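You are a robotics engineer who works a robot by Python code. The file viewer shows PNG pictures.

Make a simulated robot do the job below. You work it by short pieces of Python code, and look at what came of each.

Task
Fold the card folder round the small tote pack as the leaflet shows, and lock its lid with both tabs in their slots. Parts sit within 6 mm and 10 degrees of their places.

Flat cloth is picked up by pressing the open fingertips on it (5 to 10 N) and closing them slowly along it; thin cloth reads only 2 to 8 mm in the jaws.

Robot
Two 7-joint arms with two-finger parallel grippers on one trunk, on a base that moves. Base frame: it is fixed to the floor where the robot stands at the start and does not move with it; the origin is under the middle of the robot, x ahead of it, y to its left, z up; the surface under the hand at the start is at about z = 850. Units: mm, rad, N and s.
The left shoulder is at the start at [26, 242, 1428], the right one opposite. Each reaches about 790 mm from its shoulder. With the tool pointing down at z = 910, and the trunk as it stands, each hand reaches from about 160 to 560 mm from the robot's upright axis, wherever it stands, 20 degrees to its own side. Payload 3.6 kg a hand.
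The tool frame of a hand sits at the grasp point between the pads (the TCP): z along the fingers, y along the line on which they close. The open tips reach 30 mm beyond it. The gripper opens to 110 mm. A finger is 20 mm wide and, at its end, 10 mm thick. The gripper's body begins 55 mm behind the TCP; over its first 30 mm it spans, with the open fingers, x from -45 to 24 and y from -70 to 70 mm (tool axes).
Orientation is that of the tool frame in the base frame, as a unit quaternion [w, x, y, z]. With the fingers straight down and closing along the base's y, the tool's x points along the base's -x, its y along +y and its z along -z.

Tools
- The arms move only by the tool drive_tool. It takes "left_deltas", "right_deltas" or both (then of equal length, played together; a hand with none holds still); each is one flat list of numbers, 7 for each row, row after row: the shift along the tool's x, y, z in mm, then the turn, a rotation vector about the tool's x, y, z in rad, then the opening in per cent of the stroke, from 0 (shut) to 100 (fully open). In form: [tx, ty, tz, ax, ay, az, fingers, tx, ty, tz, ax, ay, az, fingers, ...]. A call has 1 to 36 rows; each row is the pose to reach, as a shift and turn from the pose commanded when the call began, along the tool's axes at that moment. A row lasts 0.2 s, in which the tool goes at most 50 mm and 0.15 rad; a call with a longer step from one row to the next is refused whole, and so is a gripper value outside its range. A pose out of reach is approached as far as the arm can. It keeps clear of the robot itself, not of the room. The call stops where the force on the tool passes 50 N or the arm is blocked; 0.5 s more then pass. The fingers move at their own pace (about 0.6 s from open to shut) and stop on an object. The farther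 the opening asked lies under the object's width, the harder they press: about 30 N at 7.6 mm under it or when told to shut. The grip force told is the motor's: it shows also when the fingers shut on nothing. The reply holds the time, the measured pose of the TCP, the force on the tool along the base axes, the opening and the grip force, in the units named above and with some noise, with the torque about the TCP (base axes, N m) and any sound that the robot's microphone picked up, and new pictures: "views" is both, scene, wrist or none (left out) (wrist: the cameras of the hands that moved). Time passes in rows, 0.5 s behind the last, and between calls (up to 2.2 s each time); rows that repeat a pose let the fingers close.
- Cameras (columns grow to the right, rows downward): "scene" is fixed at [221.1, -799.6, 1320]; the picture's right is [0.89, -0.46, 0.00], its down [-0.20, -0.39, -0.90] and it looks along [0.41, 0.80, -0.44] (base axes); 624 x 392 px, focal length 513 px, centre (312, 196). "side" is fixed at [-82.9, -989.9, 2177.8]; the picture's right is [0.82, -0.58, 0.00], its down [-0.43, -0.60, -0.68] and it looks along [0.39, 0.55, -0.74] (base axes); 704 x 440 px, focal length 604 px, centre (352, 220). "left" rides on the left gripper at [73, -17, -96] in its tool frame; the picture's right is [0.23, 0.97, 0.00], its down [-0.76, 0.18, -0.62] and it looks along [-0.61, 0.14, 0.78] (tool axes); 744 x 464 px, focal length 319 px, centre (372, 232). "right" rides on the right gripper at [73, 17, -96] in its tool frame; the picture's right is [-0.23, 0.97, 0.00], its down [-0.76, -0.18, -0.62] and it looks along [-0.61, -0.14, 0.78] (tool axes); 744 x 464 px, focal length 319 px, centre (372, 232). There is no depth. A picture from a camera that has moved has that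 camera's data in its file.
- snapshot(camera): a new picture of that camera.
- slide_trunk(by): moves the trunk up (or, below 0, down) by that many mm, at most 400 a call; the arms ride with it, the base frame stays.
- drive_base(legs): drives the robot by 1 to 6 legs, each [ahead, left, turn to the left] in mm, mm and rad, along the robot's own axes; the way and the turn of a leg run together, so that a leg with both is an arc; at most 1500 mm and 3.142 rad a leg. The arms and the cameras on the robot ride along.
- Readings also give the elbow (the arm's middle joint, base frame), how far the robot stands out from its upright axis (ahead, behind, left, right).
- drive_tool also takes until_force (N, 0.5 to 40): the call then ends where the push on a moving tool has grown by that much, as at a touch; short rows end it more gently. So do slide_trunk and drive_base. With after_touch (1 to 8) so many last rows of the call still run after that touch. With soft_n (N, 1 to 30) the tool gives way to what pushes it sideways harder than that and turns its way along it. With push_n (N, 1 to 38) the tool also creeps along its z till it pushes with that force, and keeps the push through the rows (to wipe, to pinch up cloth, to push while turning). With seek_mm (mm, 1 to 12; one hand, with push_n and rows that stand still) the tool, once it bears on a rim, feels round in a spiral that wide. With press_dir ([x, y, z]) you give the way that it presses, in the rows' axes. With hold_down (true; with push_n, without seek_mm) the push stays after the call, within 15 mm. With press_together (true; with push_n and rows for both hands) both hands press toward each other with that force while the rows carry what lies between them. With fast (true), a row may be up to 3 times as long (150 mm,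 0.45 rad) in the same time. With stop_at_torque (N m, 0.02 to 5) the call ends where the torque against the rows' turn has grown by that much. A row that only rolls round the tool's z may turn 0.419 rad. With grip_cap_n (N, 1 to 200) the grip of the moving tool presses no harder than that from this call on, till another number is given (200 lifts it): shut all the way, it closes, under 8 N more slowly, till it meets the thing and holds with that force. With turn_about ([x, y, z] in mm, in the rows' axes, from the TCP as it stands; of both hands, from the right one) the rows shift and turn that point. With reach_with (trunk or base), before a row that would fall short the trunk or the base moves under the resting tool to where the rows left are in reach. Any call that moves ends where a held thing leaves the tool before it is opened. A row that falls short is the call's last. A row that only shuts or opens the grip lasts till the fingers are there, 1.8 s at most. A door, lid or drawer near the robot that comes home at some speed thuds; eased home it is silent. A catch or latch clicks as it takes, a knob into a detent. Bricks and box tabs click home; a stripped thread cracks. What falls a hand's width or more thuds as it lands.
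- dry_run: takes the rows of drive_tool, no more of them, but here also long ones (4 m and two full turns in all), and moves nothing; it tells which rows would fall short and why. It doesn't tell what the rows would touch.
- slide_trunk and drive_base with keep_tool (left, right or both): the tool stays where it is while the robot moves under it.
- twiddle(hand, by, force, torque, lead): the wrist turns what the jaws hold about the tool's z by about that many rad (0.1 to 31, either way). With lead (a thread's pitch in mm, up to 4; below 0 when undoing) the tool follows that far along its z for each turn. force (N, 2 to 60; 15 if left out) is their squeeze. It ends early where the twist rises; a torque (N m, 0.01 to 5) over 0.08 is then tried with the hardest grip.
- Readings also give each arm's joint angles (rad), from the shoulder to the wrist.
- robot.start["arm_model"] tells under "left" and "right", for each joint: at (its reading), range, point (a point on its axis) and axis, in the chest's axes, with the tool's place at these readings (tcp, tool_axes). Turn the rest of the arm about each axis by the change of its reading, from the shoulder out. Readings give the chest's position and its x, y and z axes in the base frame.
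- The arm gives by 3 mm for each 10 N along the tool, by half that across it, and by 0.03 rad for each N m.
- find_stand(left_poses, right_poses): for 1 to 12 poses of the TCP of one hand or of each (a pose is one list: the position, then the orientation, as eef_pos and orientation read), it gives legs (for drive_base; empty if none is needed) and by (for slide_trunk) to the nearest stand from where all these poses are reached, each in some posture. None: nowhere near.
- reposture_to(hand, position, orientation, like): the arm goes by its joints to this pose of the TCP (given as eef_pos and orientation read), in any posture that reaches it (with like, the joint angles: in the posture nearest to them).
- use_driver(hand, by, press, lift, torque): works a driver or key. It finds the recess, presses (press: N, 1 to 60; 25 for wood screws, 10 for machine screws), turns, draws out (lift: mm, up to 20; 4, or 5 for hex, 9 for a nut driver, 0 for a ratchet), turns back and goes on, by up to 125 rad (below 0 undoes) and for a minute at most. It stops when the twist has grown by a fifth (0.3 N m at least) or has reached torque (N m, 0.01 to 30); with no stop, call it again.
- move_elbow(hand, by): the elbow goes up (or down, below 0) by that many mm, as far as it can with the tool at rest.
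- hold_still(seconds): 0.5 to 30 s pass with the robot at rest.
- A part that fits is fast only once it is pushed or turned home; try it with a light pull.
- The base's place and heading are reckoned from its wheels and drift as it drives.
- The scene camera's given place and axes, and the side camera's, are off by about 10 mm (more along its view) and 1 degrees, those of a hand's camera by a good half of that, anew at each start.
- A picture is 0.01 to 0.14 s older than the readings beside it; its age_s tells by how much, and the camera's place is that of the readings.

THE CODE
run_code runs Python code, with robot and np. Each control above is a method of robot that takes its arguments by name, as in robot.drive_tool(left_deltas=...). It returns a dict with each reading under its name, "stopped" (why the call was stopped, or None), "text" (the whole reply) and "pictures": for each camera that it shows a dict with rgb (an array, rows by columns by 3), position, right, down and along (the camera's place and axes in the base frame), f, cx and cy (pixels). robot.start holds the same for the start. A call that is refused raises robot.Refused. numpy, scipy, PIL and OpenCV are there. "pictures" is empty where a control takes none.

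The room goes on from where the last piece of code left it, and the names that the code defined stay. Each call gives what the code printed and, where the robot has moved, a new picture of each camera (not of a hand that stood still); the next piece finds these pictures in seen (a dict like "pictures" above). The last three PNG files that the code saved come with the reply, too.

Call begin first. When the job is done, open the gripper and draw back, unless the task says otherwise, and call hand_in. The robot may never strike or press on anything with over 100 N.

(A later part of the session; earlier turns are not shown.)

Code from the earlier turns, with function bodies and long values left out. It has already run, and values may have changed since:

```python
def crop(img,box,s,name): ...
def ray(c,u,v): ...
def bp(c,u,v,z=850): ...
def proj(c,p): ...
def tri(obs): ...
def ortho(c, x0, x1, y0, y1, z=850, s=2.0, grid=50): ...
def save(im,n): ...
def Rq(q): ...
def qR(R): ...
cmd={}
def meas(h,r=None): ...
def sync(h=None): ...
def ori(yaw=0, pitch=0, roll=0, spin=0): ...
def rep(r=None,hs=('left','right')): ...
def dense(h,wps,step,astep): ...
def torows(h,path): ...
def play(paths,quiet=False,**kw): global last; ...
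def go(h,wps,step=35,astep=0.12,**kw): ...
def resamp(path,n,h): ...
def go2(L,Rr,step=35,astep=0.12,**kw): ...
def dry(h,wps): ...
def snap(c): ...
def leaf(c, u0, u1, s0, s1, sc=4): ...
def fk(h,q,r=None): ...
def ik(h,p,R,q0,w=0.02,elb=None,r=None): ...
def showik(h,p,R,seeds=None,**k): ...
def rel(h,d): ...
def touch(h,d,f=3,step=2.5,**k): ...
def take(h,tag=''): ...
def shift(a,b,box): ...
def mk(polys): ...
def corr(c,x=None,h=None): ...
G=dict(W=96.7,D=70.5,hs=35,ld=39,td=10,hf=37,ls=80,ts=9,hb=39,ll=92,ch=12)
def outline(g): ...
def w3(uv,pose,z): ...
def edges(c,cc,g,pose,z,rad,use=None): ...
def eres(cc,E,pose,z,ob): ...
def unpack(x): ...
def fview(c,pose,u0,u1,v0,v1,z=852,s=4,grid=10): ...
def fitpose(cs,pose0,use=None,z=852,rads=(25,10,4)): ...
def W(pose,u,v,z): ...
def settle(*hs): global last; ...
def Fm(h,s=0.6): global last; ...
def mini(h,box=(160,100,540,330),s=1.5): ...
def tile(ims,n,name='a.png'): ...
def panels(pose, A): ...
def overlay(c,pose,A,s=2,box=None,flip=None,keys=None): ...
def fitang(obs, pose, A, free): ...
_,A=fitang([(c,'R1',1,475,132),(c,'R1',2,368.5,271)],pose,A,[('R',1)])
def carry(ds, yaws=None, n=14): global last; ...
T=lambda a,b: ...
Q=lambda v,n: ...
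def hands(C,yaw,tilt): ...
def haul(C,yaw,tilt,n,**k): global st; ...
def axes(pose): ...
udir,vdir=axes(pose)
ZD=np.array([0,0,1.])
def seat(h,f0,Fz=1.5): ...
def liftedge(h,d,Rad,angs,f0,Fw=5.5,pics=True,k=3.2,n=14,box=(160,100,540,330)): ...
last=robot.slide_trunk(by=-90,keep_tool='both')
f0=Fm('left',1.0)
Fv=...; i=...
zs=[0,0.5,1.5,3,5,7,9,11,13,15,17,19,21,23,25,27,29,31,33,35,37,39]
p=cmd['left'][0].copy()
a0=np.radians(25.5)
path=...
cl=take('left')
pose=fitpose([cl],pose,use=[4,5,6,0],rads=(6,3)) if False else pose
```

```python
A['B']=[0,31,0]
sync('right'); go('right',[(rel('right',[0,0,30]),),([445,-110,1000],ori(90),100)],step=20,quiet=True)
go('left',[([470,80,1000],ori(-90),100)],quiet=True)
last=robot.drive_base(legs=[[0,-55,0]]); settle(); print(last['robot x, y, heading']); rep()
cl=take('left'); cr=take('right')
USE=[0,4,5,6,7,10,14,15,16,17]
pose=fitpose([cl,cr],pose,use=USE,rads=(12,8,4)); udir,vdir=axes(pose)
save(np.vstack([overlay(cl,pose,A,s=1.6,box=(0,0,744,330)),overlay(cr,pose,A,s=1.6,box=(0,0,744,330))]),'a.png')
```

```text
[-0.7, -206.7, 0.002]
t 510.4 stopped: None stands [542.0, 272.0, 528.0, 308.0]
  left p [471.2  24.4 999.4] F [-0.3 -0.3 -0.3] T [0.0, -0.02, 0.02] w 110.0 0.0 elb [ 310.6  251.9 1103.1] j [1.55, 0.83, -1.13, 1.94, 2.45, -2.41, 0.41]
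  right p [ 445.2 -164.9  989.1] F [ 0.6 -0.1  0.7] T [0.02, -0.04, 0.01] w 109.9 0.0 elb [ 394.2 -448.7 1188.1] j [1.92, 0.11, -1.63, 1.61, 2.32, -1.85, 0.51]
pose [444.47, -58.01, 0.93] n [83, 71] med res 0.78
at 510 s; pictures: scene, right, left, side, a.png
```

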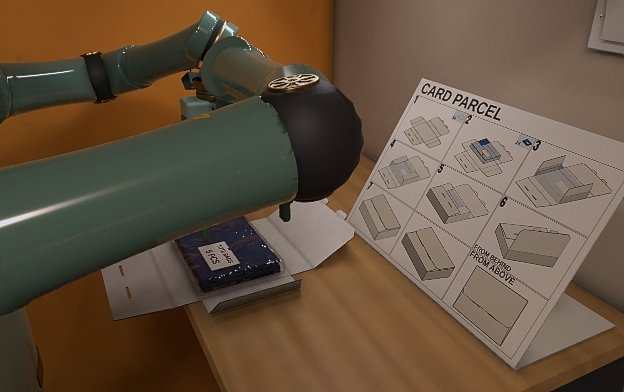

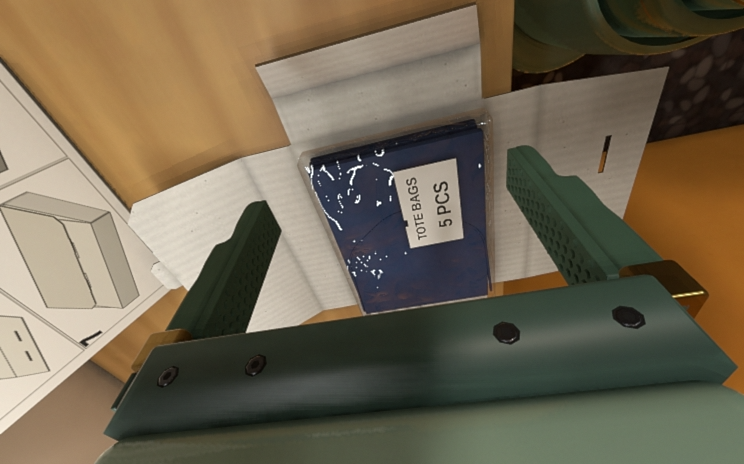

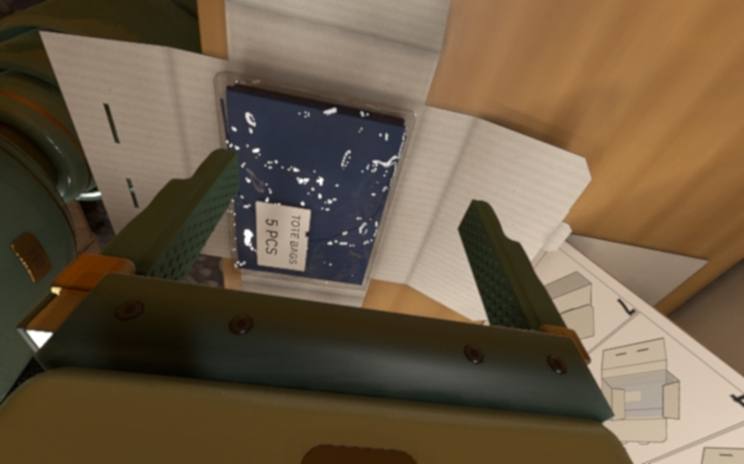

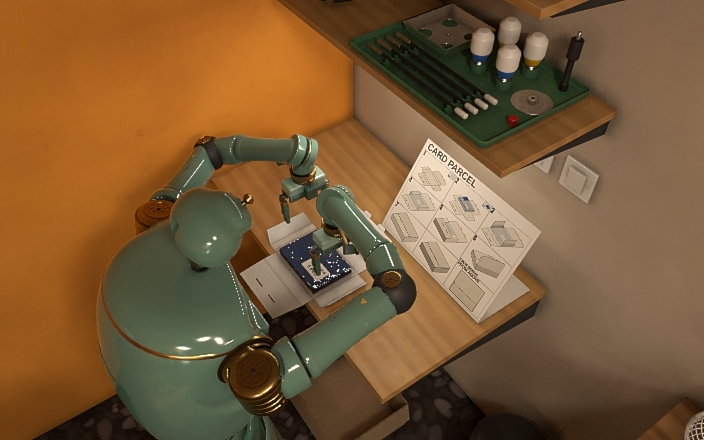

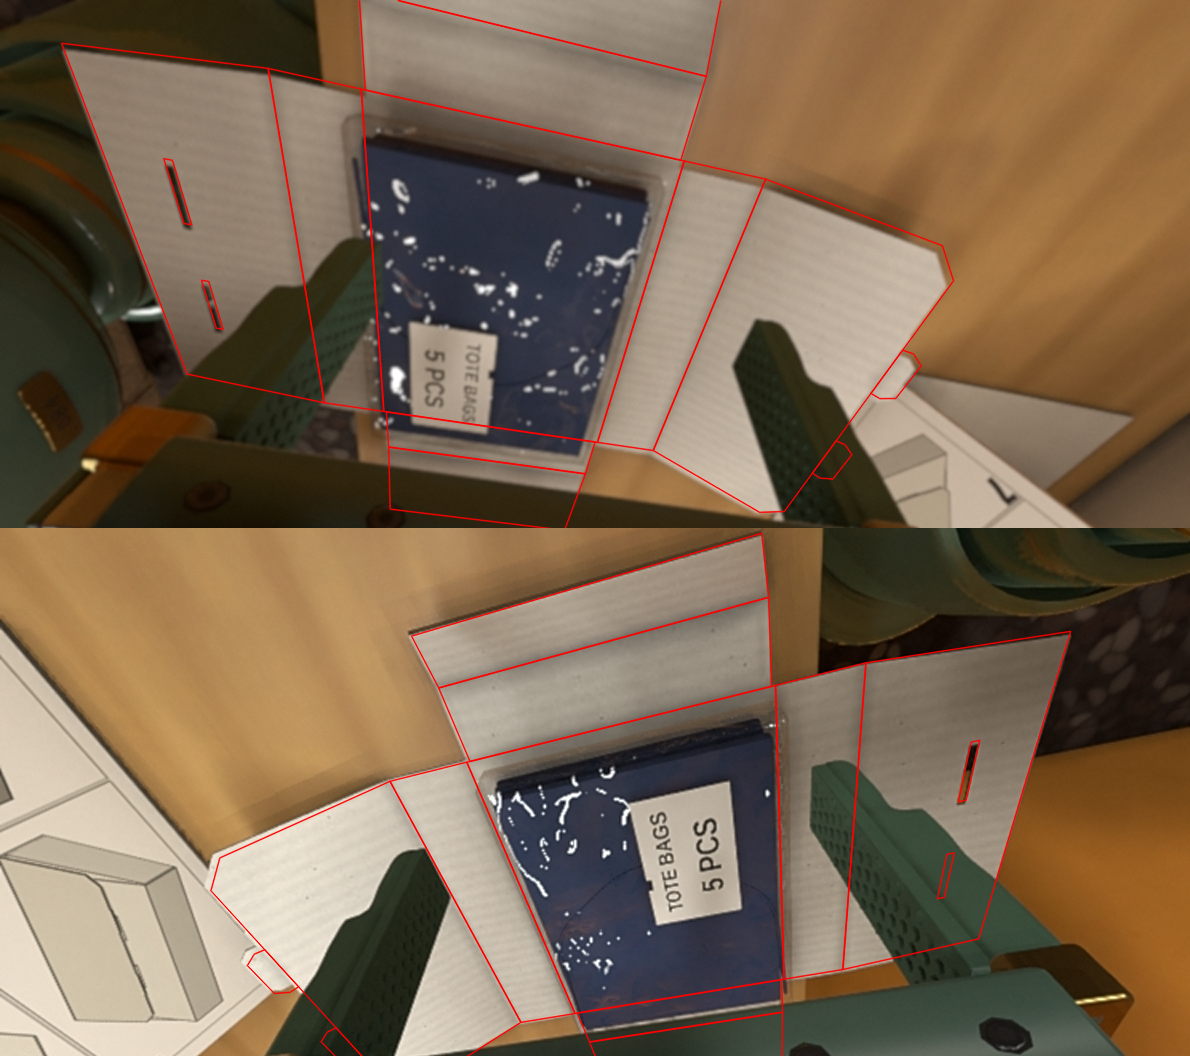

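```python
pose=np.array([444.8,-58.5,0.5]); udir,vdir=axes(pose)
ZH=850.5
def sidepose(sg,w,z,u=0,tilt=40,ref='u'):
    # sg=+1 left side, -1 right side; (w outward from hinge, z over hinge) of the tip's upper ('u') or lower ('l') edge
    R=ori(pose[2]-90*sg,tilt)
    P_=W(pose,u,sg*(G['W']+w),ZH+z)
    return P_-R.apply([-10 if ref=='u' else 10,0,30]),R
def holdpack(h,u,v,yaw,F,g=80):
    go(h,[(W(pose,u,v,940),ori(yaw),g),(W(pose,u,v,916),)],step=15,quiet=True)
    touch(h,[0,0,-15],f=4,step=1.5,quiet=True)
    p=cmd[h][0].copy(); go(h,[(p,)]*6,push_n=F,hold_down=True)
holdpack('right',0,-30,90.5,15)
dry('left',[sidepose(1,85,70),sidepose(1,70,15),sidepose(1,48,14),sidepose(1,0,47),sidepose(1,-44,46)])
for w,z in ((85,70),(70,15)):
    p,R=sidepose(1,w,z); print(p); showik('left',p,R,seeds=[last['left_joint angles']])
```

```text
resync right miss [0.5 0.2 0.1] 0.003
t 515.6 stopped: None stands [541.0, 272.0, 528.0, 302.0]
  right p [445.6 -88.  910.1] F [ 0.7  1.5 13.1] T [-0.08, -0.03, -0.03] w 88.0 0.5 elb [ 392.9 -373.  1131.2] j [1.75, -0.14, -1.69, 1.34, 2.12, -1.75, 0.44]
every row is in reach
[443.  152.2 937.1]
left [1.1, 1.38, -0.99, 1.75, 2.58, -1.57, -0.88] elbow [ 160.7  339.8 1101.6]
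[443.1 137.2 882.1]
left [0.92, 1.32, -0.93, 1.73, 2.46, -1.45, -0.96] elbow [ 166.7  333.9 1075.6]
at 516 s; pictures: scene, right, side
```

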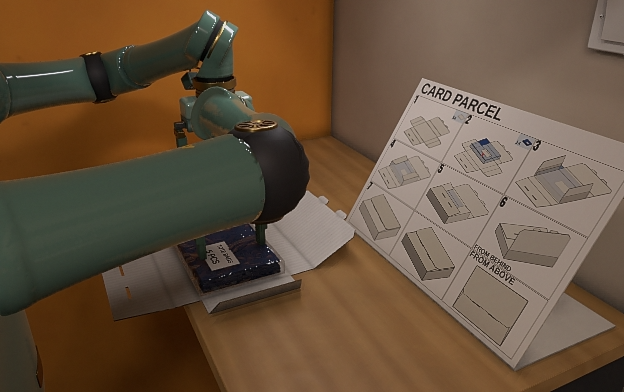

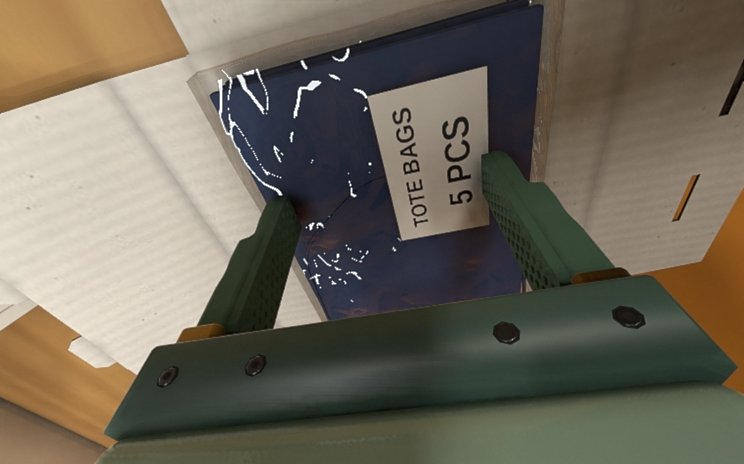

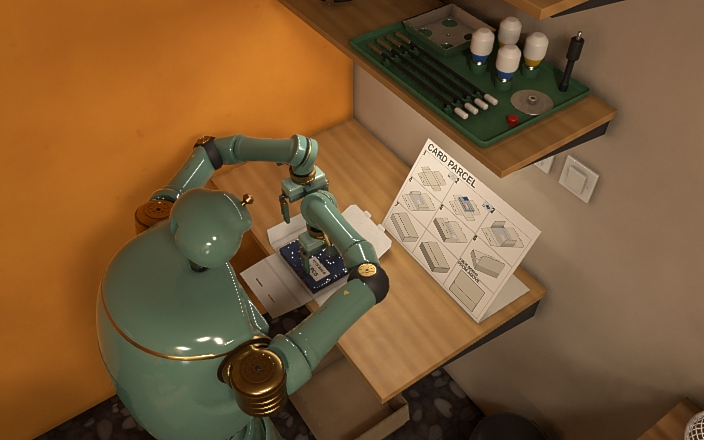

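```python
go('left',[(*sidepose(1,72,70),0)],step=20); settle('left')
go('left',[sidepose(1,70,25),sidepose(1,64,15.5)],step=8,quiet=True)
go('left',[sidepose(1,50,15.5)],step=3)
ims=[mini('left',box=(130,120,610,400),s=1)]
def wallarc(sg,h,a0,a1,n,rad=50,off=18,**k):
    return go(h,[sidepose(sg,rad*np.cos(a),rad*np.sin(a)) for a in np.radians(np.linspace(a0,a1,n)+off)],**k)
for a0,a1 in ((3,25),(28,50),(53,75)):
    wallarc(1,'left',a0,a1,8); ims.append(mini('left',box=(130,120,610,400),s=1))
tile(ims,2)
```

```text
t 518.0 stopped: None stands [506.0, 272.0, 601.0, 303.0]
  left p [443.7 138.5 937.5] F [ 0.  -1.  -0.3] T [0.0, 0.03, 0.01] w 0.0 23.1 elb [ 163.7  326.3 1048.9] j [0.66, 1.22, -0.39, 1.78, 2.49, -1.78, -0.66]
t 521.7 stopped: None stands [506.0, 272.0, 593.0, 303.0]
  left p [442.4 118.9 883.1] F [-1.2  0.2  0. ] T [-0.01, -0.02, 0.0] w 0.0 23.4 elb [ 162.7  316.5 1019.1] j [0.56, 1.14, -0.4, 1.78, 2.34, -1.67, -0.73]
t 523.7 stopped: None stands [506.0, 272.0, 595.0, 302.0]
  left p [442.5 106.5 901.4] F [-0.1  1.5 -1.1] T [0.06, -0.02, -0.03] w 0.0 23.2 elb [ 168.7  316.9 1022.5] j [0.6, 1.14, -0.42, 1.83, 2.34, -1.68, -0.65]
t 525.7 stopped: None stands [506.0, 272.0, 593.0, 302.0]
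  left p [444.1  86.5 912.9] F [ 0.2  1.9 -0.3] T [-0.02, 0.02, -0.01] w 0.0 23.1 elb [ 175.2  316.  1020.9] j [0.65, 1.13, -0.45, 1.88, 2.33, -1.68, -0.58]
t 527.6 stopped: None stands [506.0, 272.0, 589.0, 302.0]
  left p [442.6  65.6 917.4] F [1.5 0.7 1.6] T [0.03, 0.0, 0.01] w 0.0 23.3 elb [ 180.9  312.7 1017.6] j [0.69, 1.09, -0.48, 1.92, 2.29, -1.67, -0.51]
at 528 s; pictures: scene, left, side, a.png
```

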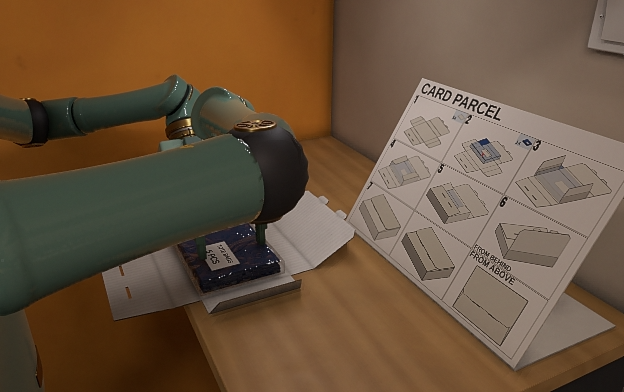

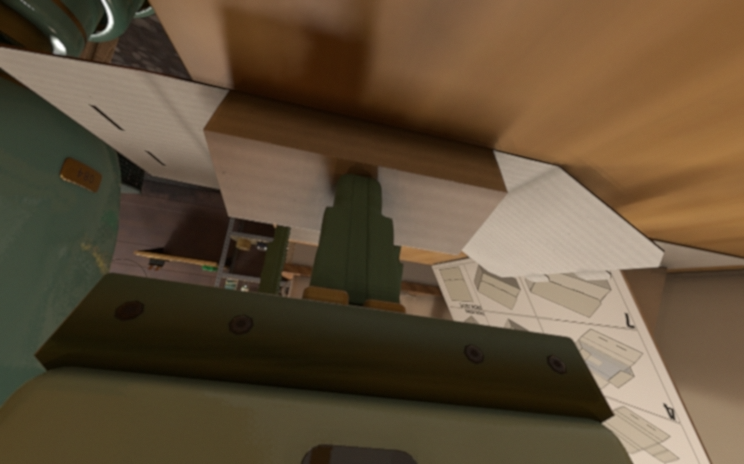

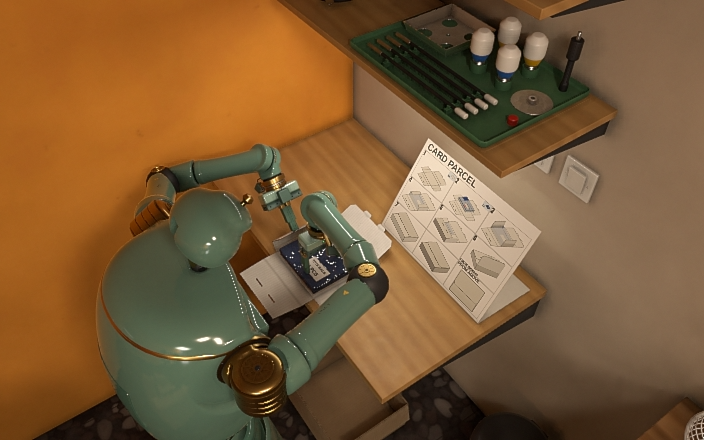

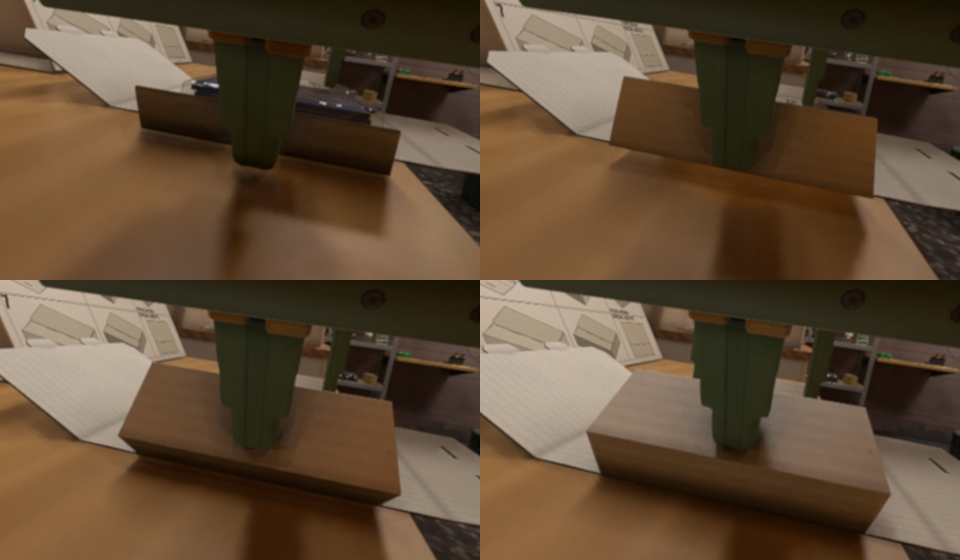

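```python
go('left',[sidepose(1,12,46),sidepose(1,26,34),sidepose(1,26,23),sidepose(1,14,28),sidepose(1,6,30)],step=3)
go('left',[sidepose(1,-8,31)],step=0.8,until_force=7)
p,R=meas('left'); pu=p+R.apply([-10,0,30]); print('w',(pu-W(pose,0,G['W'],0))@vdir,'z',pu[2]-ZH)
cl=take('left')
```

```text
t 532.9 stopped: None stands [506.0, 272.0, 591.0, 302.0]
  left p [442.7  80.5 902.2] F [-3.6 13.4 14.8] T [0.08, 0.1, -0.04] w 0.0 23.4 elb [ 176.1  312.  1015.6] j [0.64, 1.11, -0.46, 1.88, 2.29, -1.66, -0.58]
resync left miss [ -0.9 -18.3  -8.9] 0.002
t 535.0 stopped: stopped in row 8 (left hand): the force on the tool changed by as much as was asked; the commanded pose now lies on the row's line, as far along as the tool got stands [506.0, 272.0, 590.0, 302.0]
  left p [444.7  77.5 907. ] F [-0.1  2.   1.6] T [0.08, -0.04, -0.02] w 0.0 23.4 elb [ 177.8  309.5 1018.6] j [0.66, 1.1, -0.47, 1.88, 2.29, -1.66, -0.57]
w 10.300592326973481 z 39.92098472285295
at 535 s; pictures: scene, left, side
```

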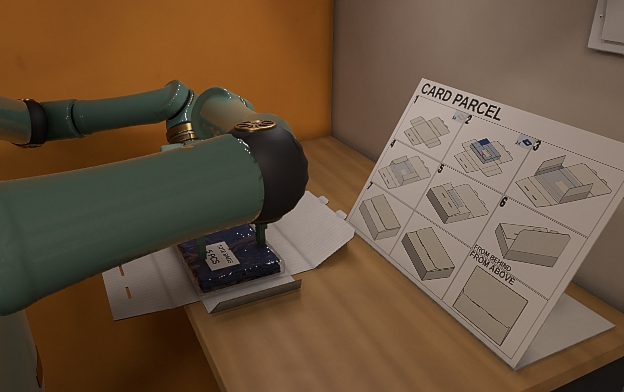

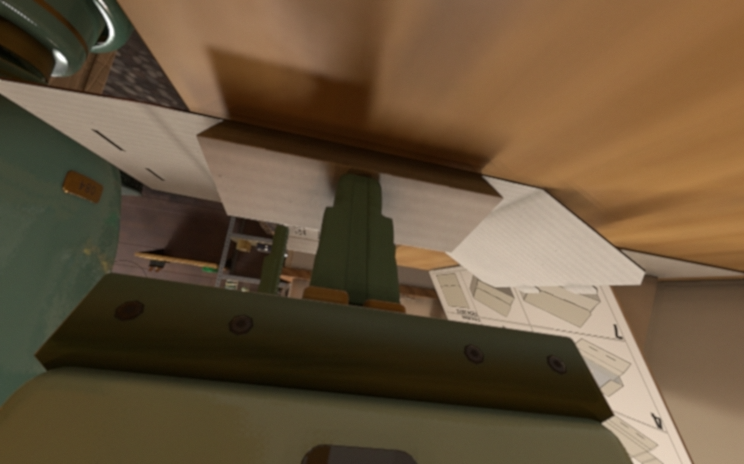

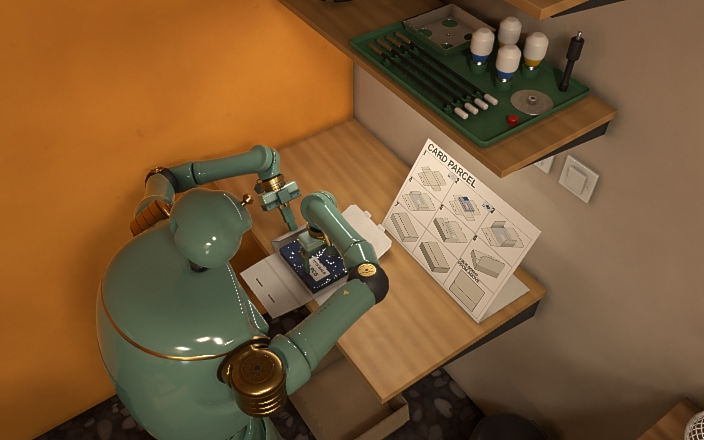

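```python
go('left',[sidepose(1,25,46),sidepose(1,55,42)],step=4,quiet=True); settle('left')
cl=take('left'); A['L']=[35,50]
save(overlay(cl,pose,A,s=2,box=(0,0,744,330),keys=['L','B0','F0']),'a.png')
```

```text
at 538 s; pictures: scene, left, side, a.png
```

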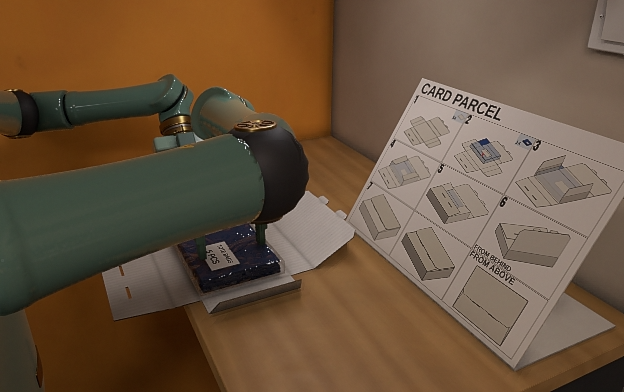

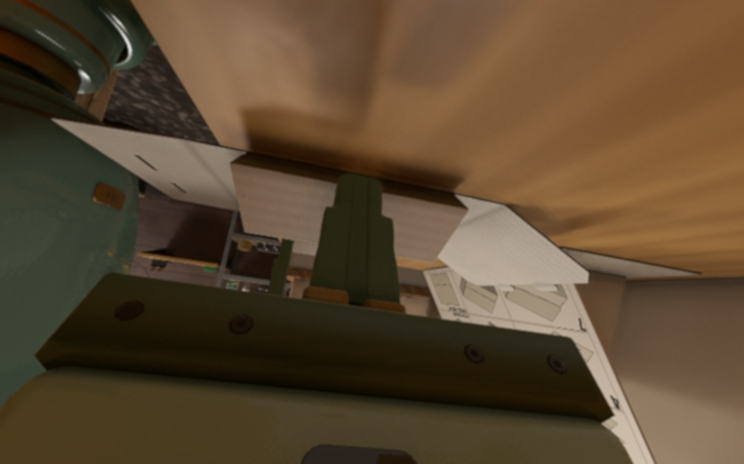

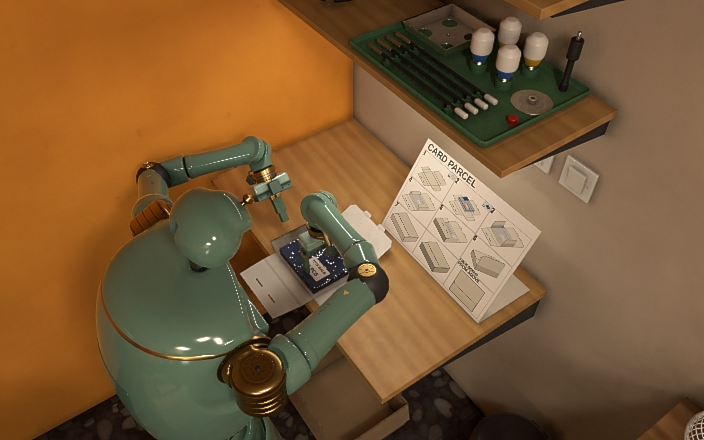

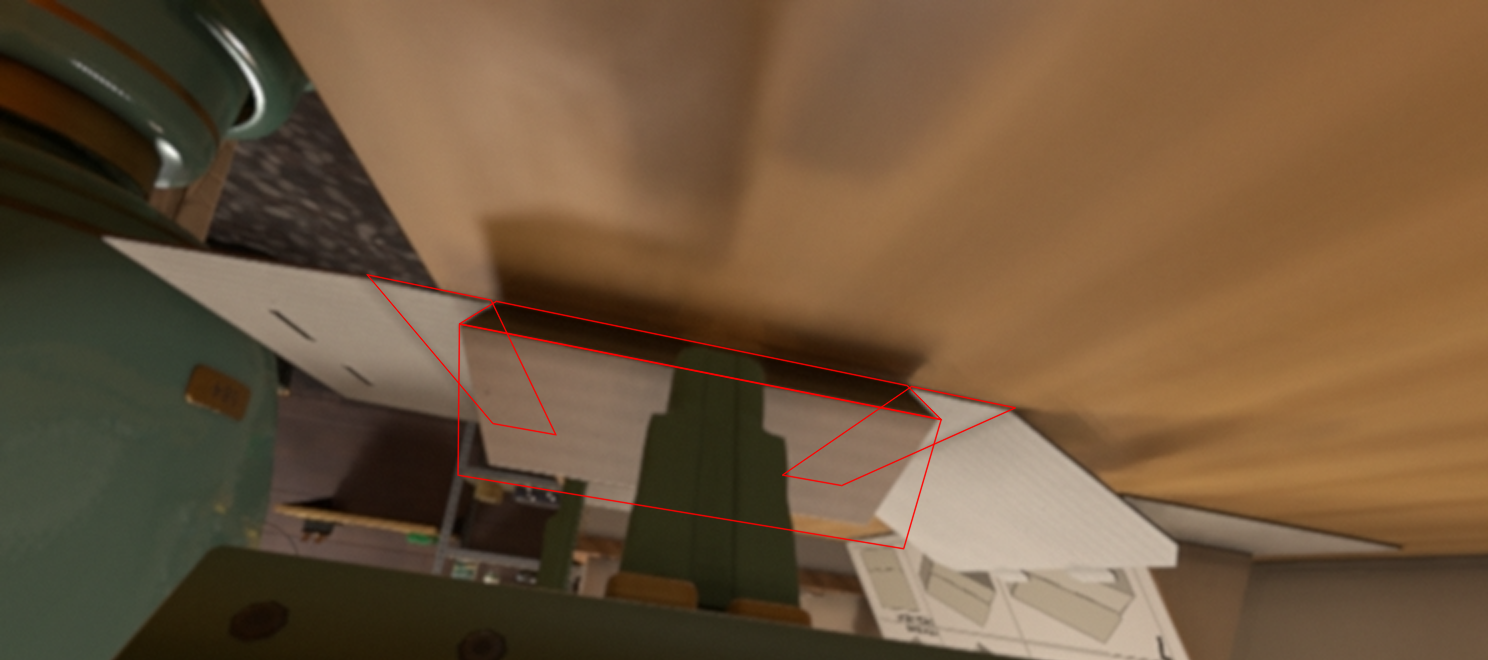

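```python
_,A=fitang([(cl,'L1',1,245.5,232.5),(cl,'L1',2,436,262),(cl,'L1',0,230.5,162),(cl,'L1',3,468,210)],pose,A,[('L',0),('L',1)])
go('left',[sidepose(1,45,15.5),sidepose(1,26,15.5)],step=4,quiet=True)
wallarc(1,'left',34,80,14,rad=29,off=0)
go('left',[sidepose(1,-8,29)],step=0.8,until_force=7)
def whereP(h,sg,ref='u'):
    p,R=meas(h); pu=p+R.apply([-10 if ref=='u' else 10,0,30]); print('w',round(sg*(pu-W(pose,0,sg*G['W'],0))@vdir,1),'z',round(pu[2]-ZH,1))
whereP('left',1)
cl=take('left'); A['L'][0]=92; save(overlay(cl,pose,A,s=2,box=(0,0,744,330),keys=['L','B0','F0']),'a.png')
```

```text
fit {('L', 0): 35.2, ('L', 1): 93.5} res [-0.6 -1.1 -1.7  1.4 -0.8  0.2  2.5  0. ]
t 544.1 stopped: None stands [506.0, 272.0, 588.0, 302.0]
  left p [443.1  72.4 894.6] F [-0.4  1.1 -0.3] T [0.04, -0.01, -0.03] w 0.0 23.9 elb [ 177.9  308.7 1009. ] j [0.65, 1.09, -0.49, 1.88, 2.26, -1.64, -0.59]
resync left miss [ 0.6 -4.6 -1.5] 0.011
t 548.0 stopped: stopped in row 17 (left hand): the force on the tool changed by as much as was asked; the commanded pose now lies on the row's line, as far along as the tool got stands [506.0, 272.0, 587.0, 302.0]
  left p [443.2  63.8 897.6] F [-0.1  1.4 -0.3] T [0.03, 0.01, 0.0] w 0.0 23.5 elb [ 178.8  305.4 1010.2] j [0.66, 1.08, -0.5, 1.9, 2.24, -1.63, -0.56]
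w -3.3 z 30.4
at 548 s; pictures: scene, left, side, a.png
```

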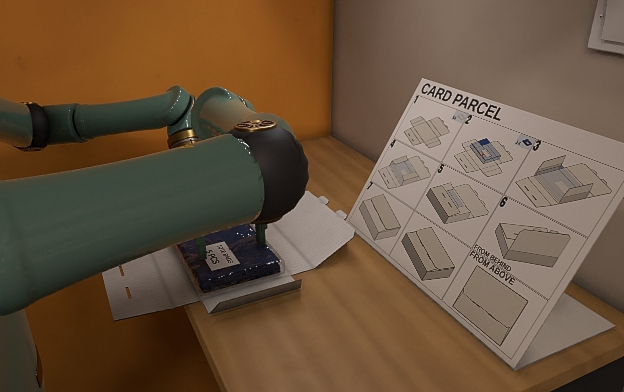

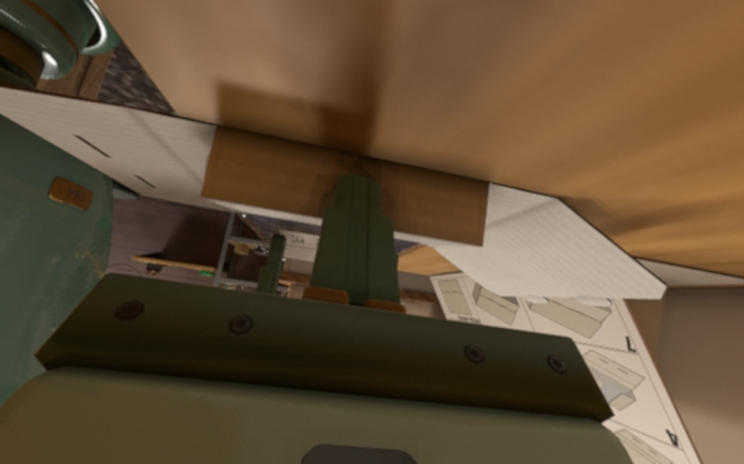

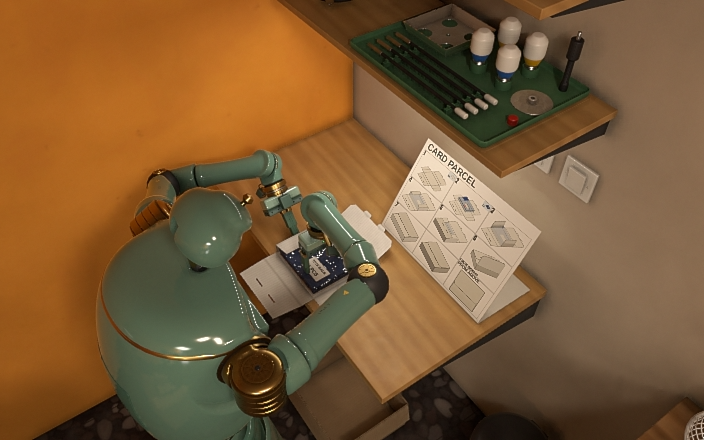

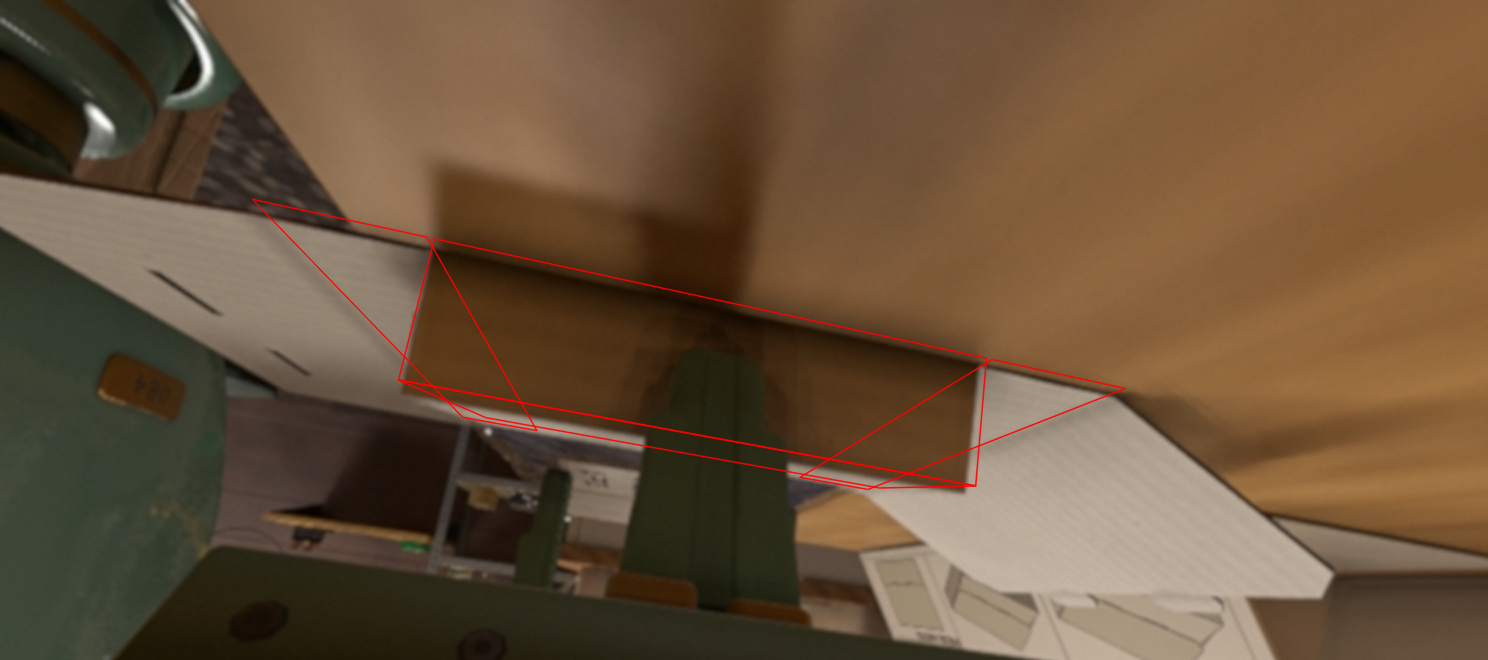

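```python
go('left',[(rel('left',-vdir*1.5),)],step=0.5)
last=robot.hold_still(seconds=25); rep()
go('left',[sidepose(1,12,27),sidepose(1,40,27),sidepose(1,60,45)],step=3,quiet=True); robot.hold_still(seconds=2); settle('left')
cl=take('left'); A['L'][0]=62; save(overlay(cl,pose,A,s=3,box=(130,100,600,300),keys=['L','B0','F0']),'a.png')
```

```text
t 548.7 stopped: None stands [506.0, 272.0, 587.0, 302.0]
  left p [443.3  63.8 897.2] F [-1.   3.6  2.6] T [0.0, 0.02, -0.02] w 0.0 23.3 elb [ 182.4  307.8 1008.2] j [0.66, 1.08, -0.5, 1.9, 2.25, -1.63, -0.56]
t 573.7 stopped: None stands [506.0, 272.0, 587.0, 302.0]
  left p [443.3  63.8 897.1] F [-1.2  3.4  2. ] T [-0.01, -0.01, -0.03] w 0.0 23.7 elb [ 182.4  307.8 1008.2] j [0.66, 1.08, -0.5, 1.9, 2.25, -1.63, -0.56]
  right p [445.6 -88.2 910.1] F [ 0.4 -1.6 16. ] T [-0.13, 0.0, -0.03] w 88.0 0.0 elb [ 391.9 -370.6 1131.1] j [1.74, -0.14, -1.69, 1.33, 2.12, -1.75, 0.44]
at 582 s; pictures: scene, left, side, a.png
```

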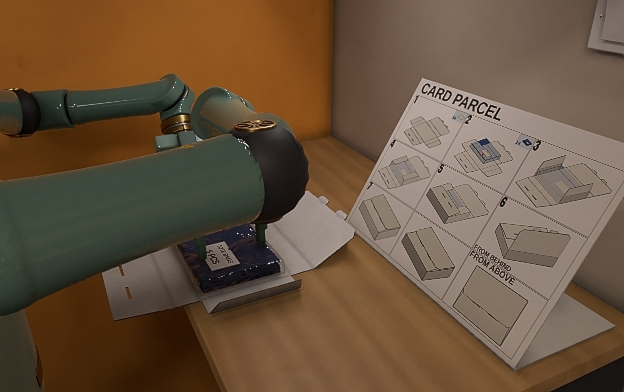

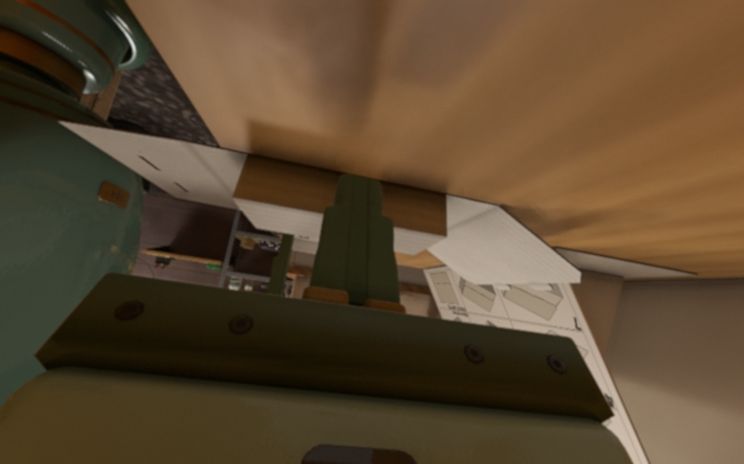

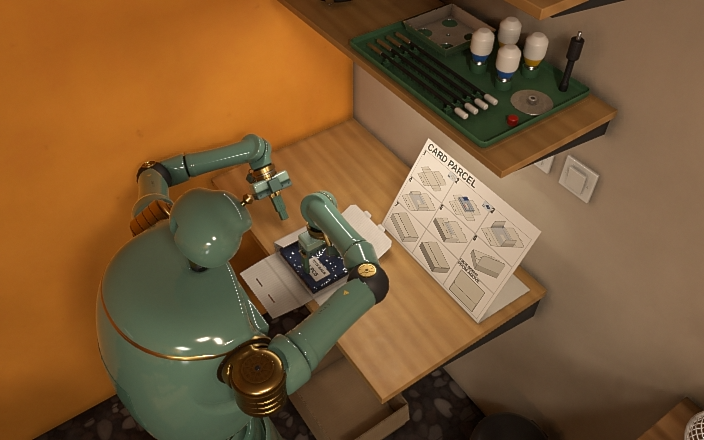

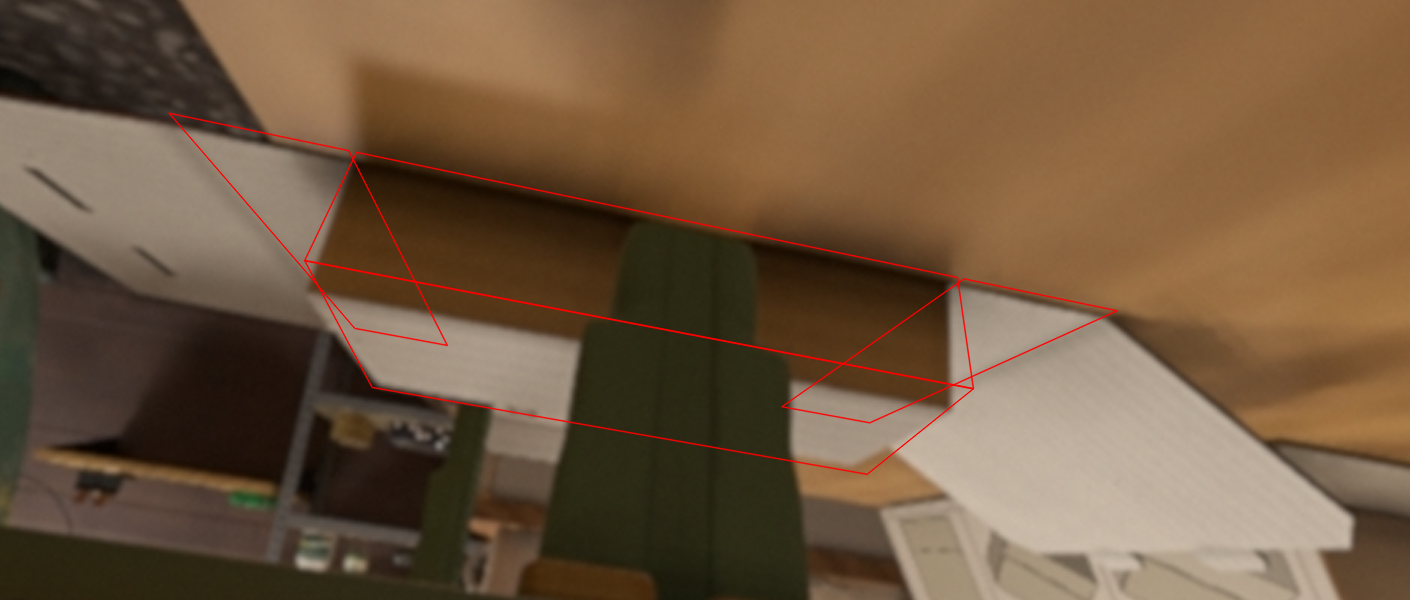

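```python
po_,A=fitang([(cl,'L0',0,248.7,153.3),(cl,'L0',3,446,195.3),(cl,'L1',0,232.7,196.3),(cl,'L1',3,446,236),(cl,'L1',1,256,228.7),(cl,'L1',2,416,254.3)],pose,A,[('L',0),('L',1),('p',0),('p',1)])
sync('right'); go('right',[(rel('right',[0,0,40]),),([440,-200,1000],ori(60),100)],step=20,quiet=True)
go('left',[sidepose(1,50,100),([400,10,985],ori(0,0),100)],quiet=True); settle()
c3=take('left')
save(overlay(c3,po_,A,s=2,box=(0,0,744,330)),'a.png')
```

```text
fit {('L', 0): 72.9, ('L', 1): 91.0, ('p', 0): 444.0, ('p', 1): -62.7} res [ 0.2 -0.2 -0.2 -1.4  0.8 -0.8  0.7 -0.4  1.  -0.9 -2.3  1.1]
at 589 s; pictures: scene, right, left, side, a.png
```

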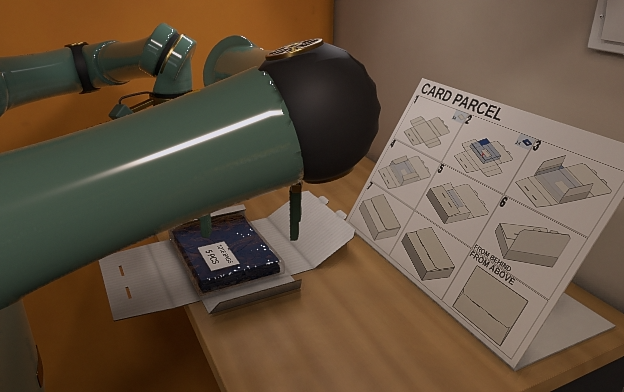

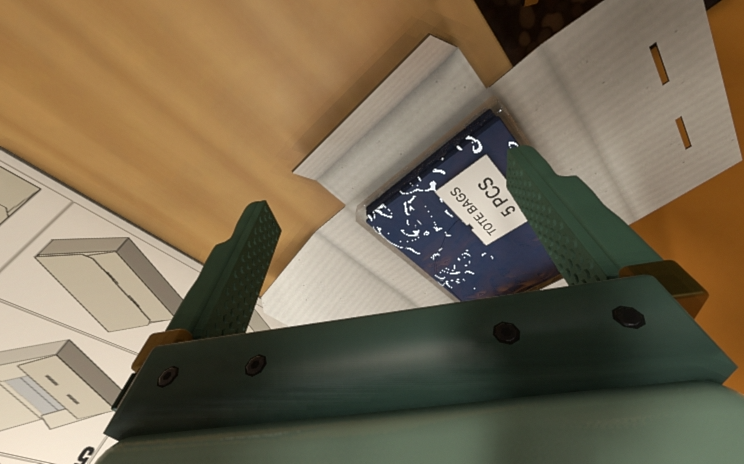

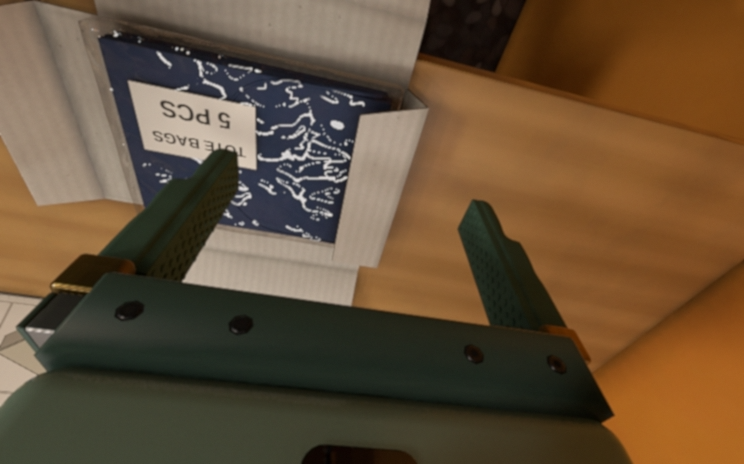

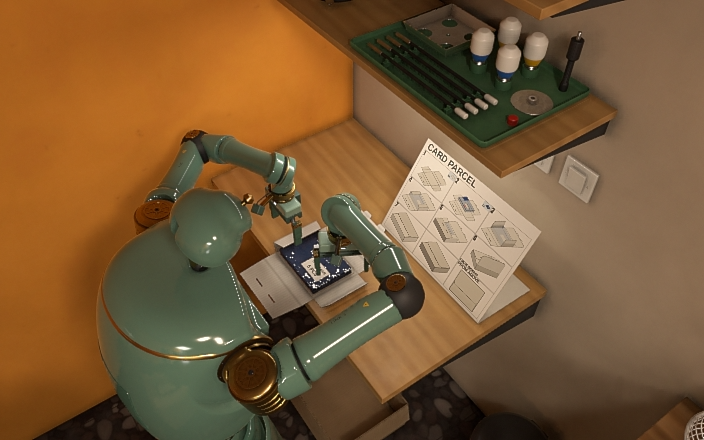

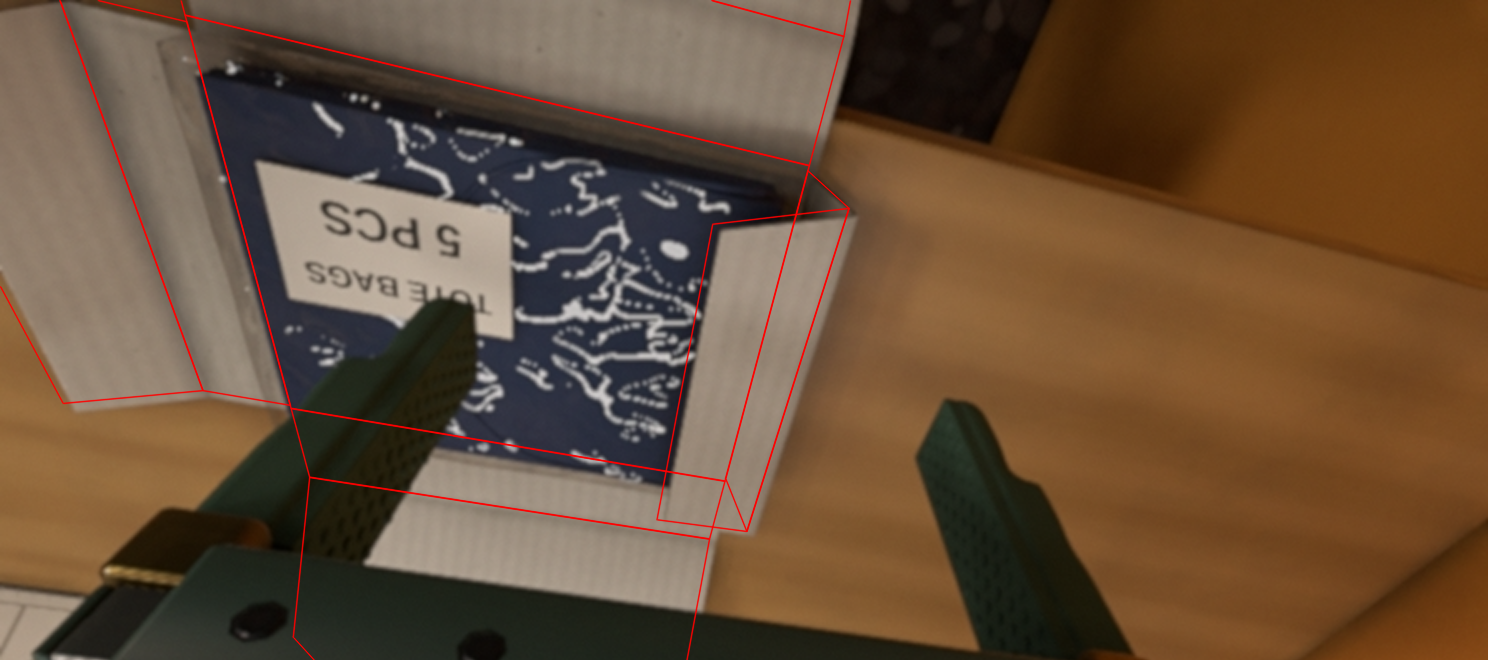

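```python
cr=take('right'); pose=fitpose([c3,cr],[445,-60.5,0.5],use=[10,14,15,16,5],rads=(10,5)); udir,vdir=axes(pose)
go('left',[(W(pose,0,0,985),ori(-89.5),80)],quiet=True)
holdpack('left',0,0,-89.5,15)
go('right',[(*sidepose(-1,72,70),0)],step=20); settle('right')
go('right',[sidepose(-1,70,25),sidepose(-1,64,15.5)],step=8,quiet=True)
go('right',[sidepose(-1,49,15.5)],step=3,quiet=True)
wallarc(-1,'right',3,72,22,rad=49)
go('right',[sidepose(-1,25,48),sidepose(-1,55,42)],step=4,quiet=True); settle('right')
cr=take('right'); A['R']=[40,52]
save(overlay(cr,pose,A,s=3,box=(150,100,620,300),keys=['R','B0','F0']),'a.png')
```

```text
pose [445.07, -59.03, 0.91] n [16, 26] med res 0.23
resync left miss [0.1 0.1 0.1] 0.003
t 596.5 stopped: None stands [506.0, 272.0, 474.0, 333.0]
  left p [443.7 -57.5 910.2] F [ 0.   0.5 13.7] T [0.1, 0.07, 0.03] w 87.7 0.0 elb [ 330.7  201.4 1027.9] j [1.29, 0.63, -1.14, 2.01, 2.14, -2.34, 0.56]
t 599.2 stopped: None stands [506.0, 272.0, 474.0, 501.0]
  right p [ 448.6 -257.1  936. ] F [0.7 0.2 0. ] T [0.01, -0.02, -0.03] w 0.2 23.7 elb [ 324.7 -635.9 1063.8] j [1.42, 0.75, -1.35, 2.0, 1.95, -1.2, -0.11]
t 608.1 stopped: None stands [504.0, 272.0, 474.0, 441.0]
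  right p [ 445.5 -184.   917.9] F [-0.6 -1.8  0.2] T [0.0, 0.04, -0.02] w 0.2 24.2 elb [ 355.2 -580.4 1044.6] j [1.4, 0.54, -1.39, 1.92, 1.78, -1.15, 0.02]
at 612 s; pictures: scene, right, left, side, a.png
```

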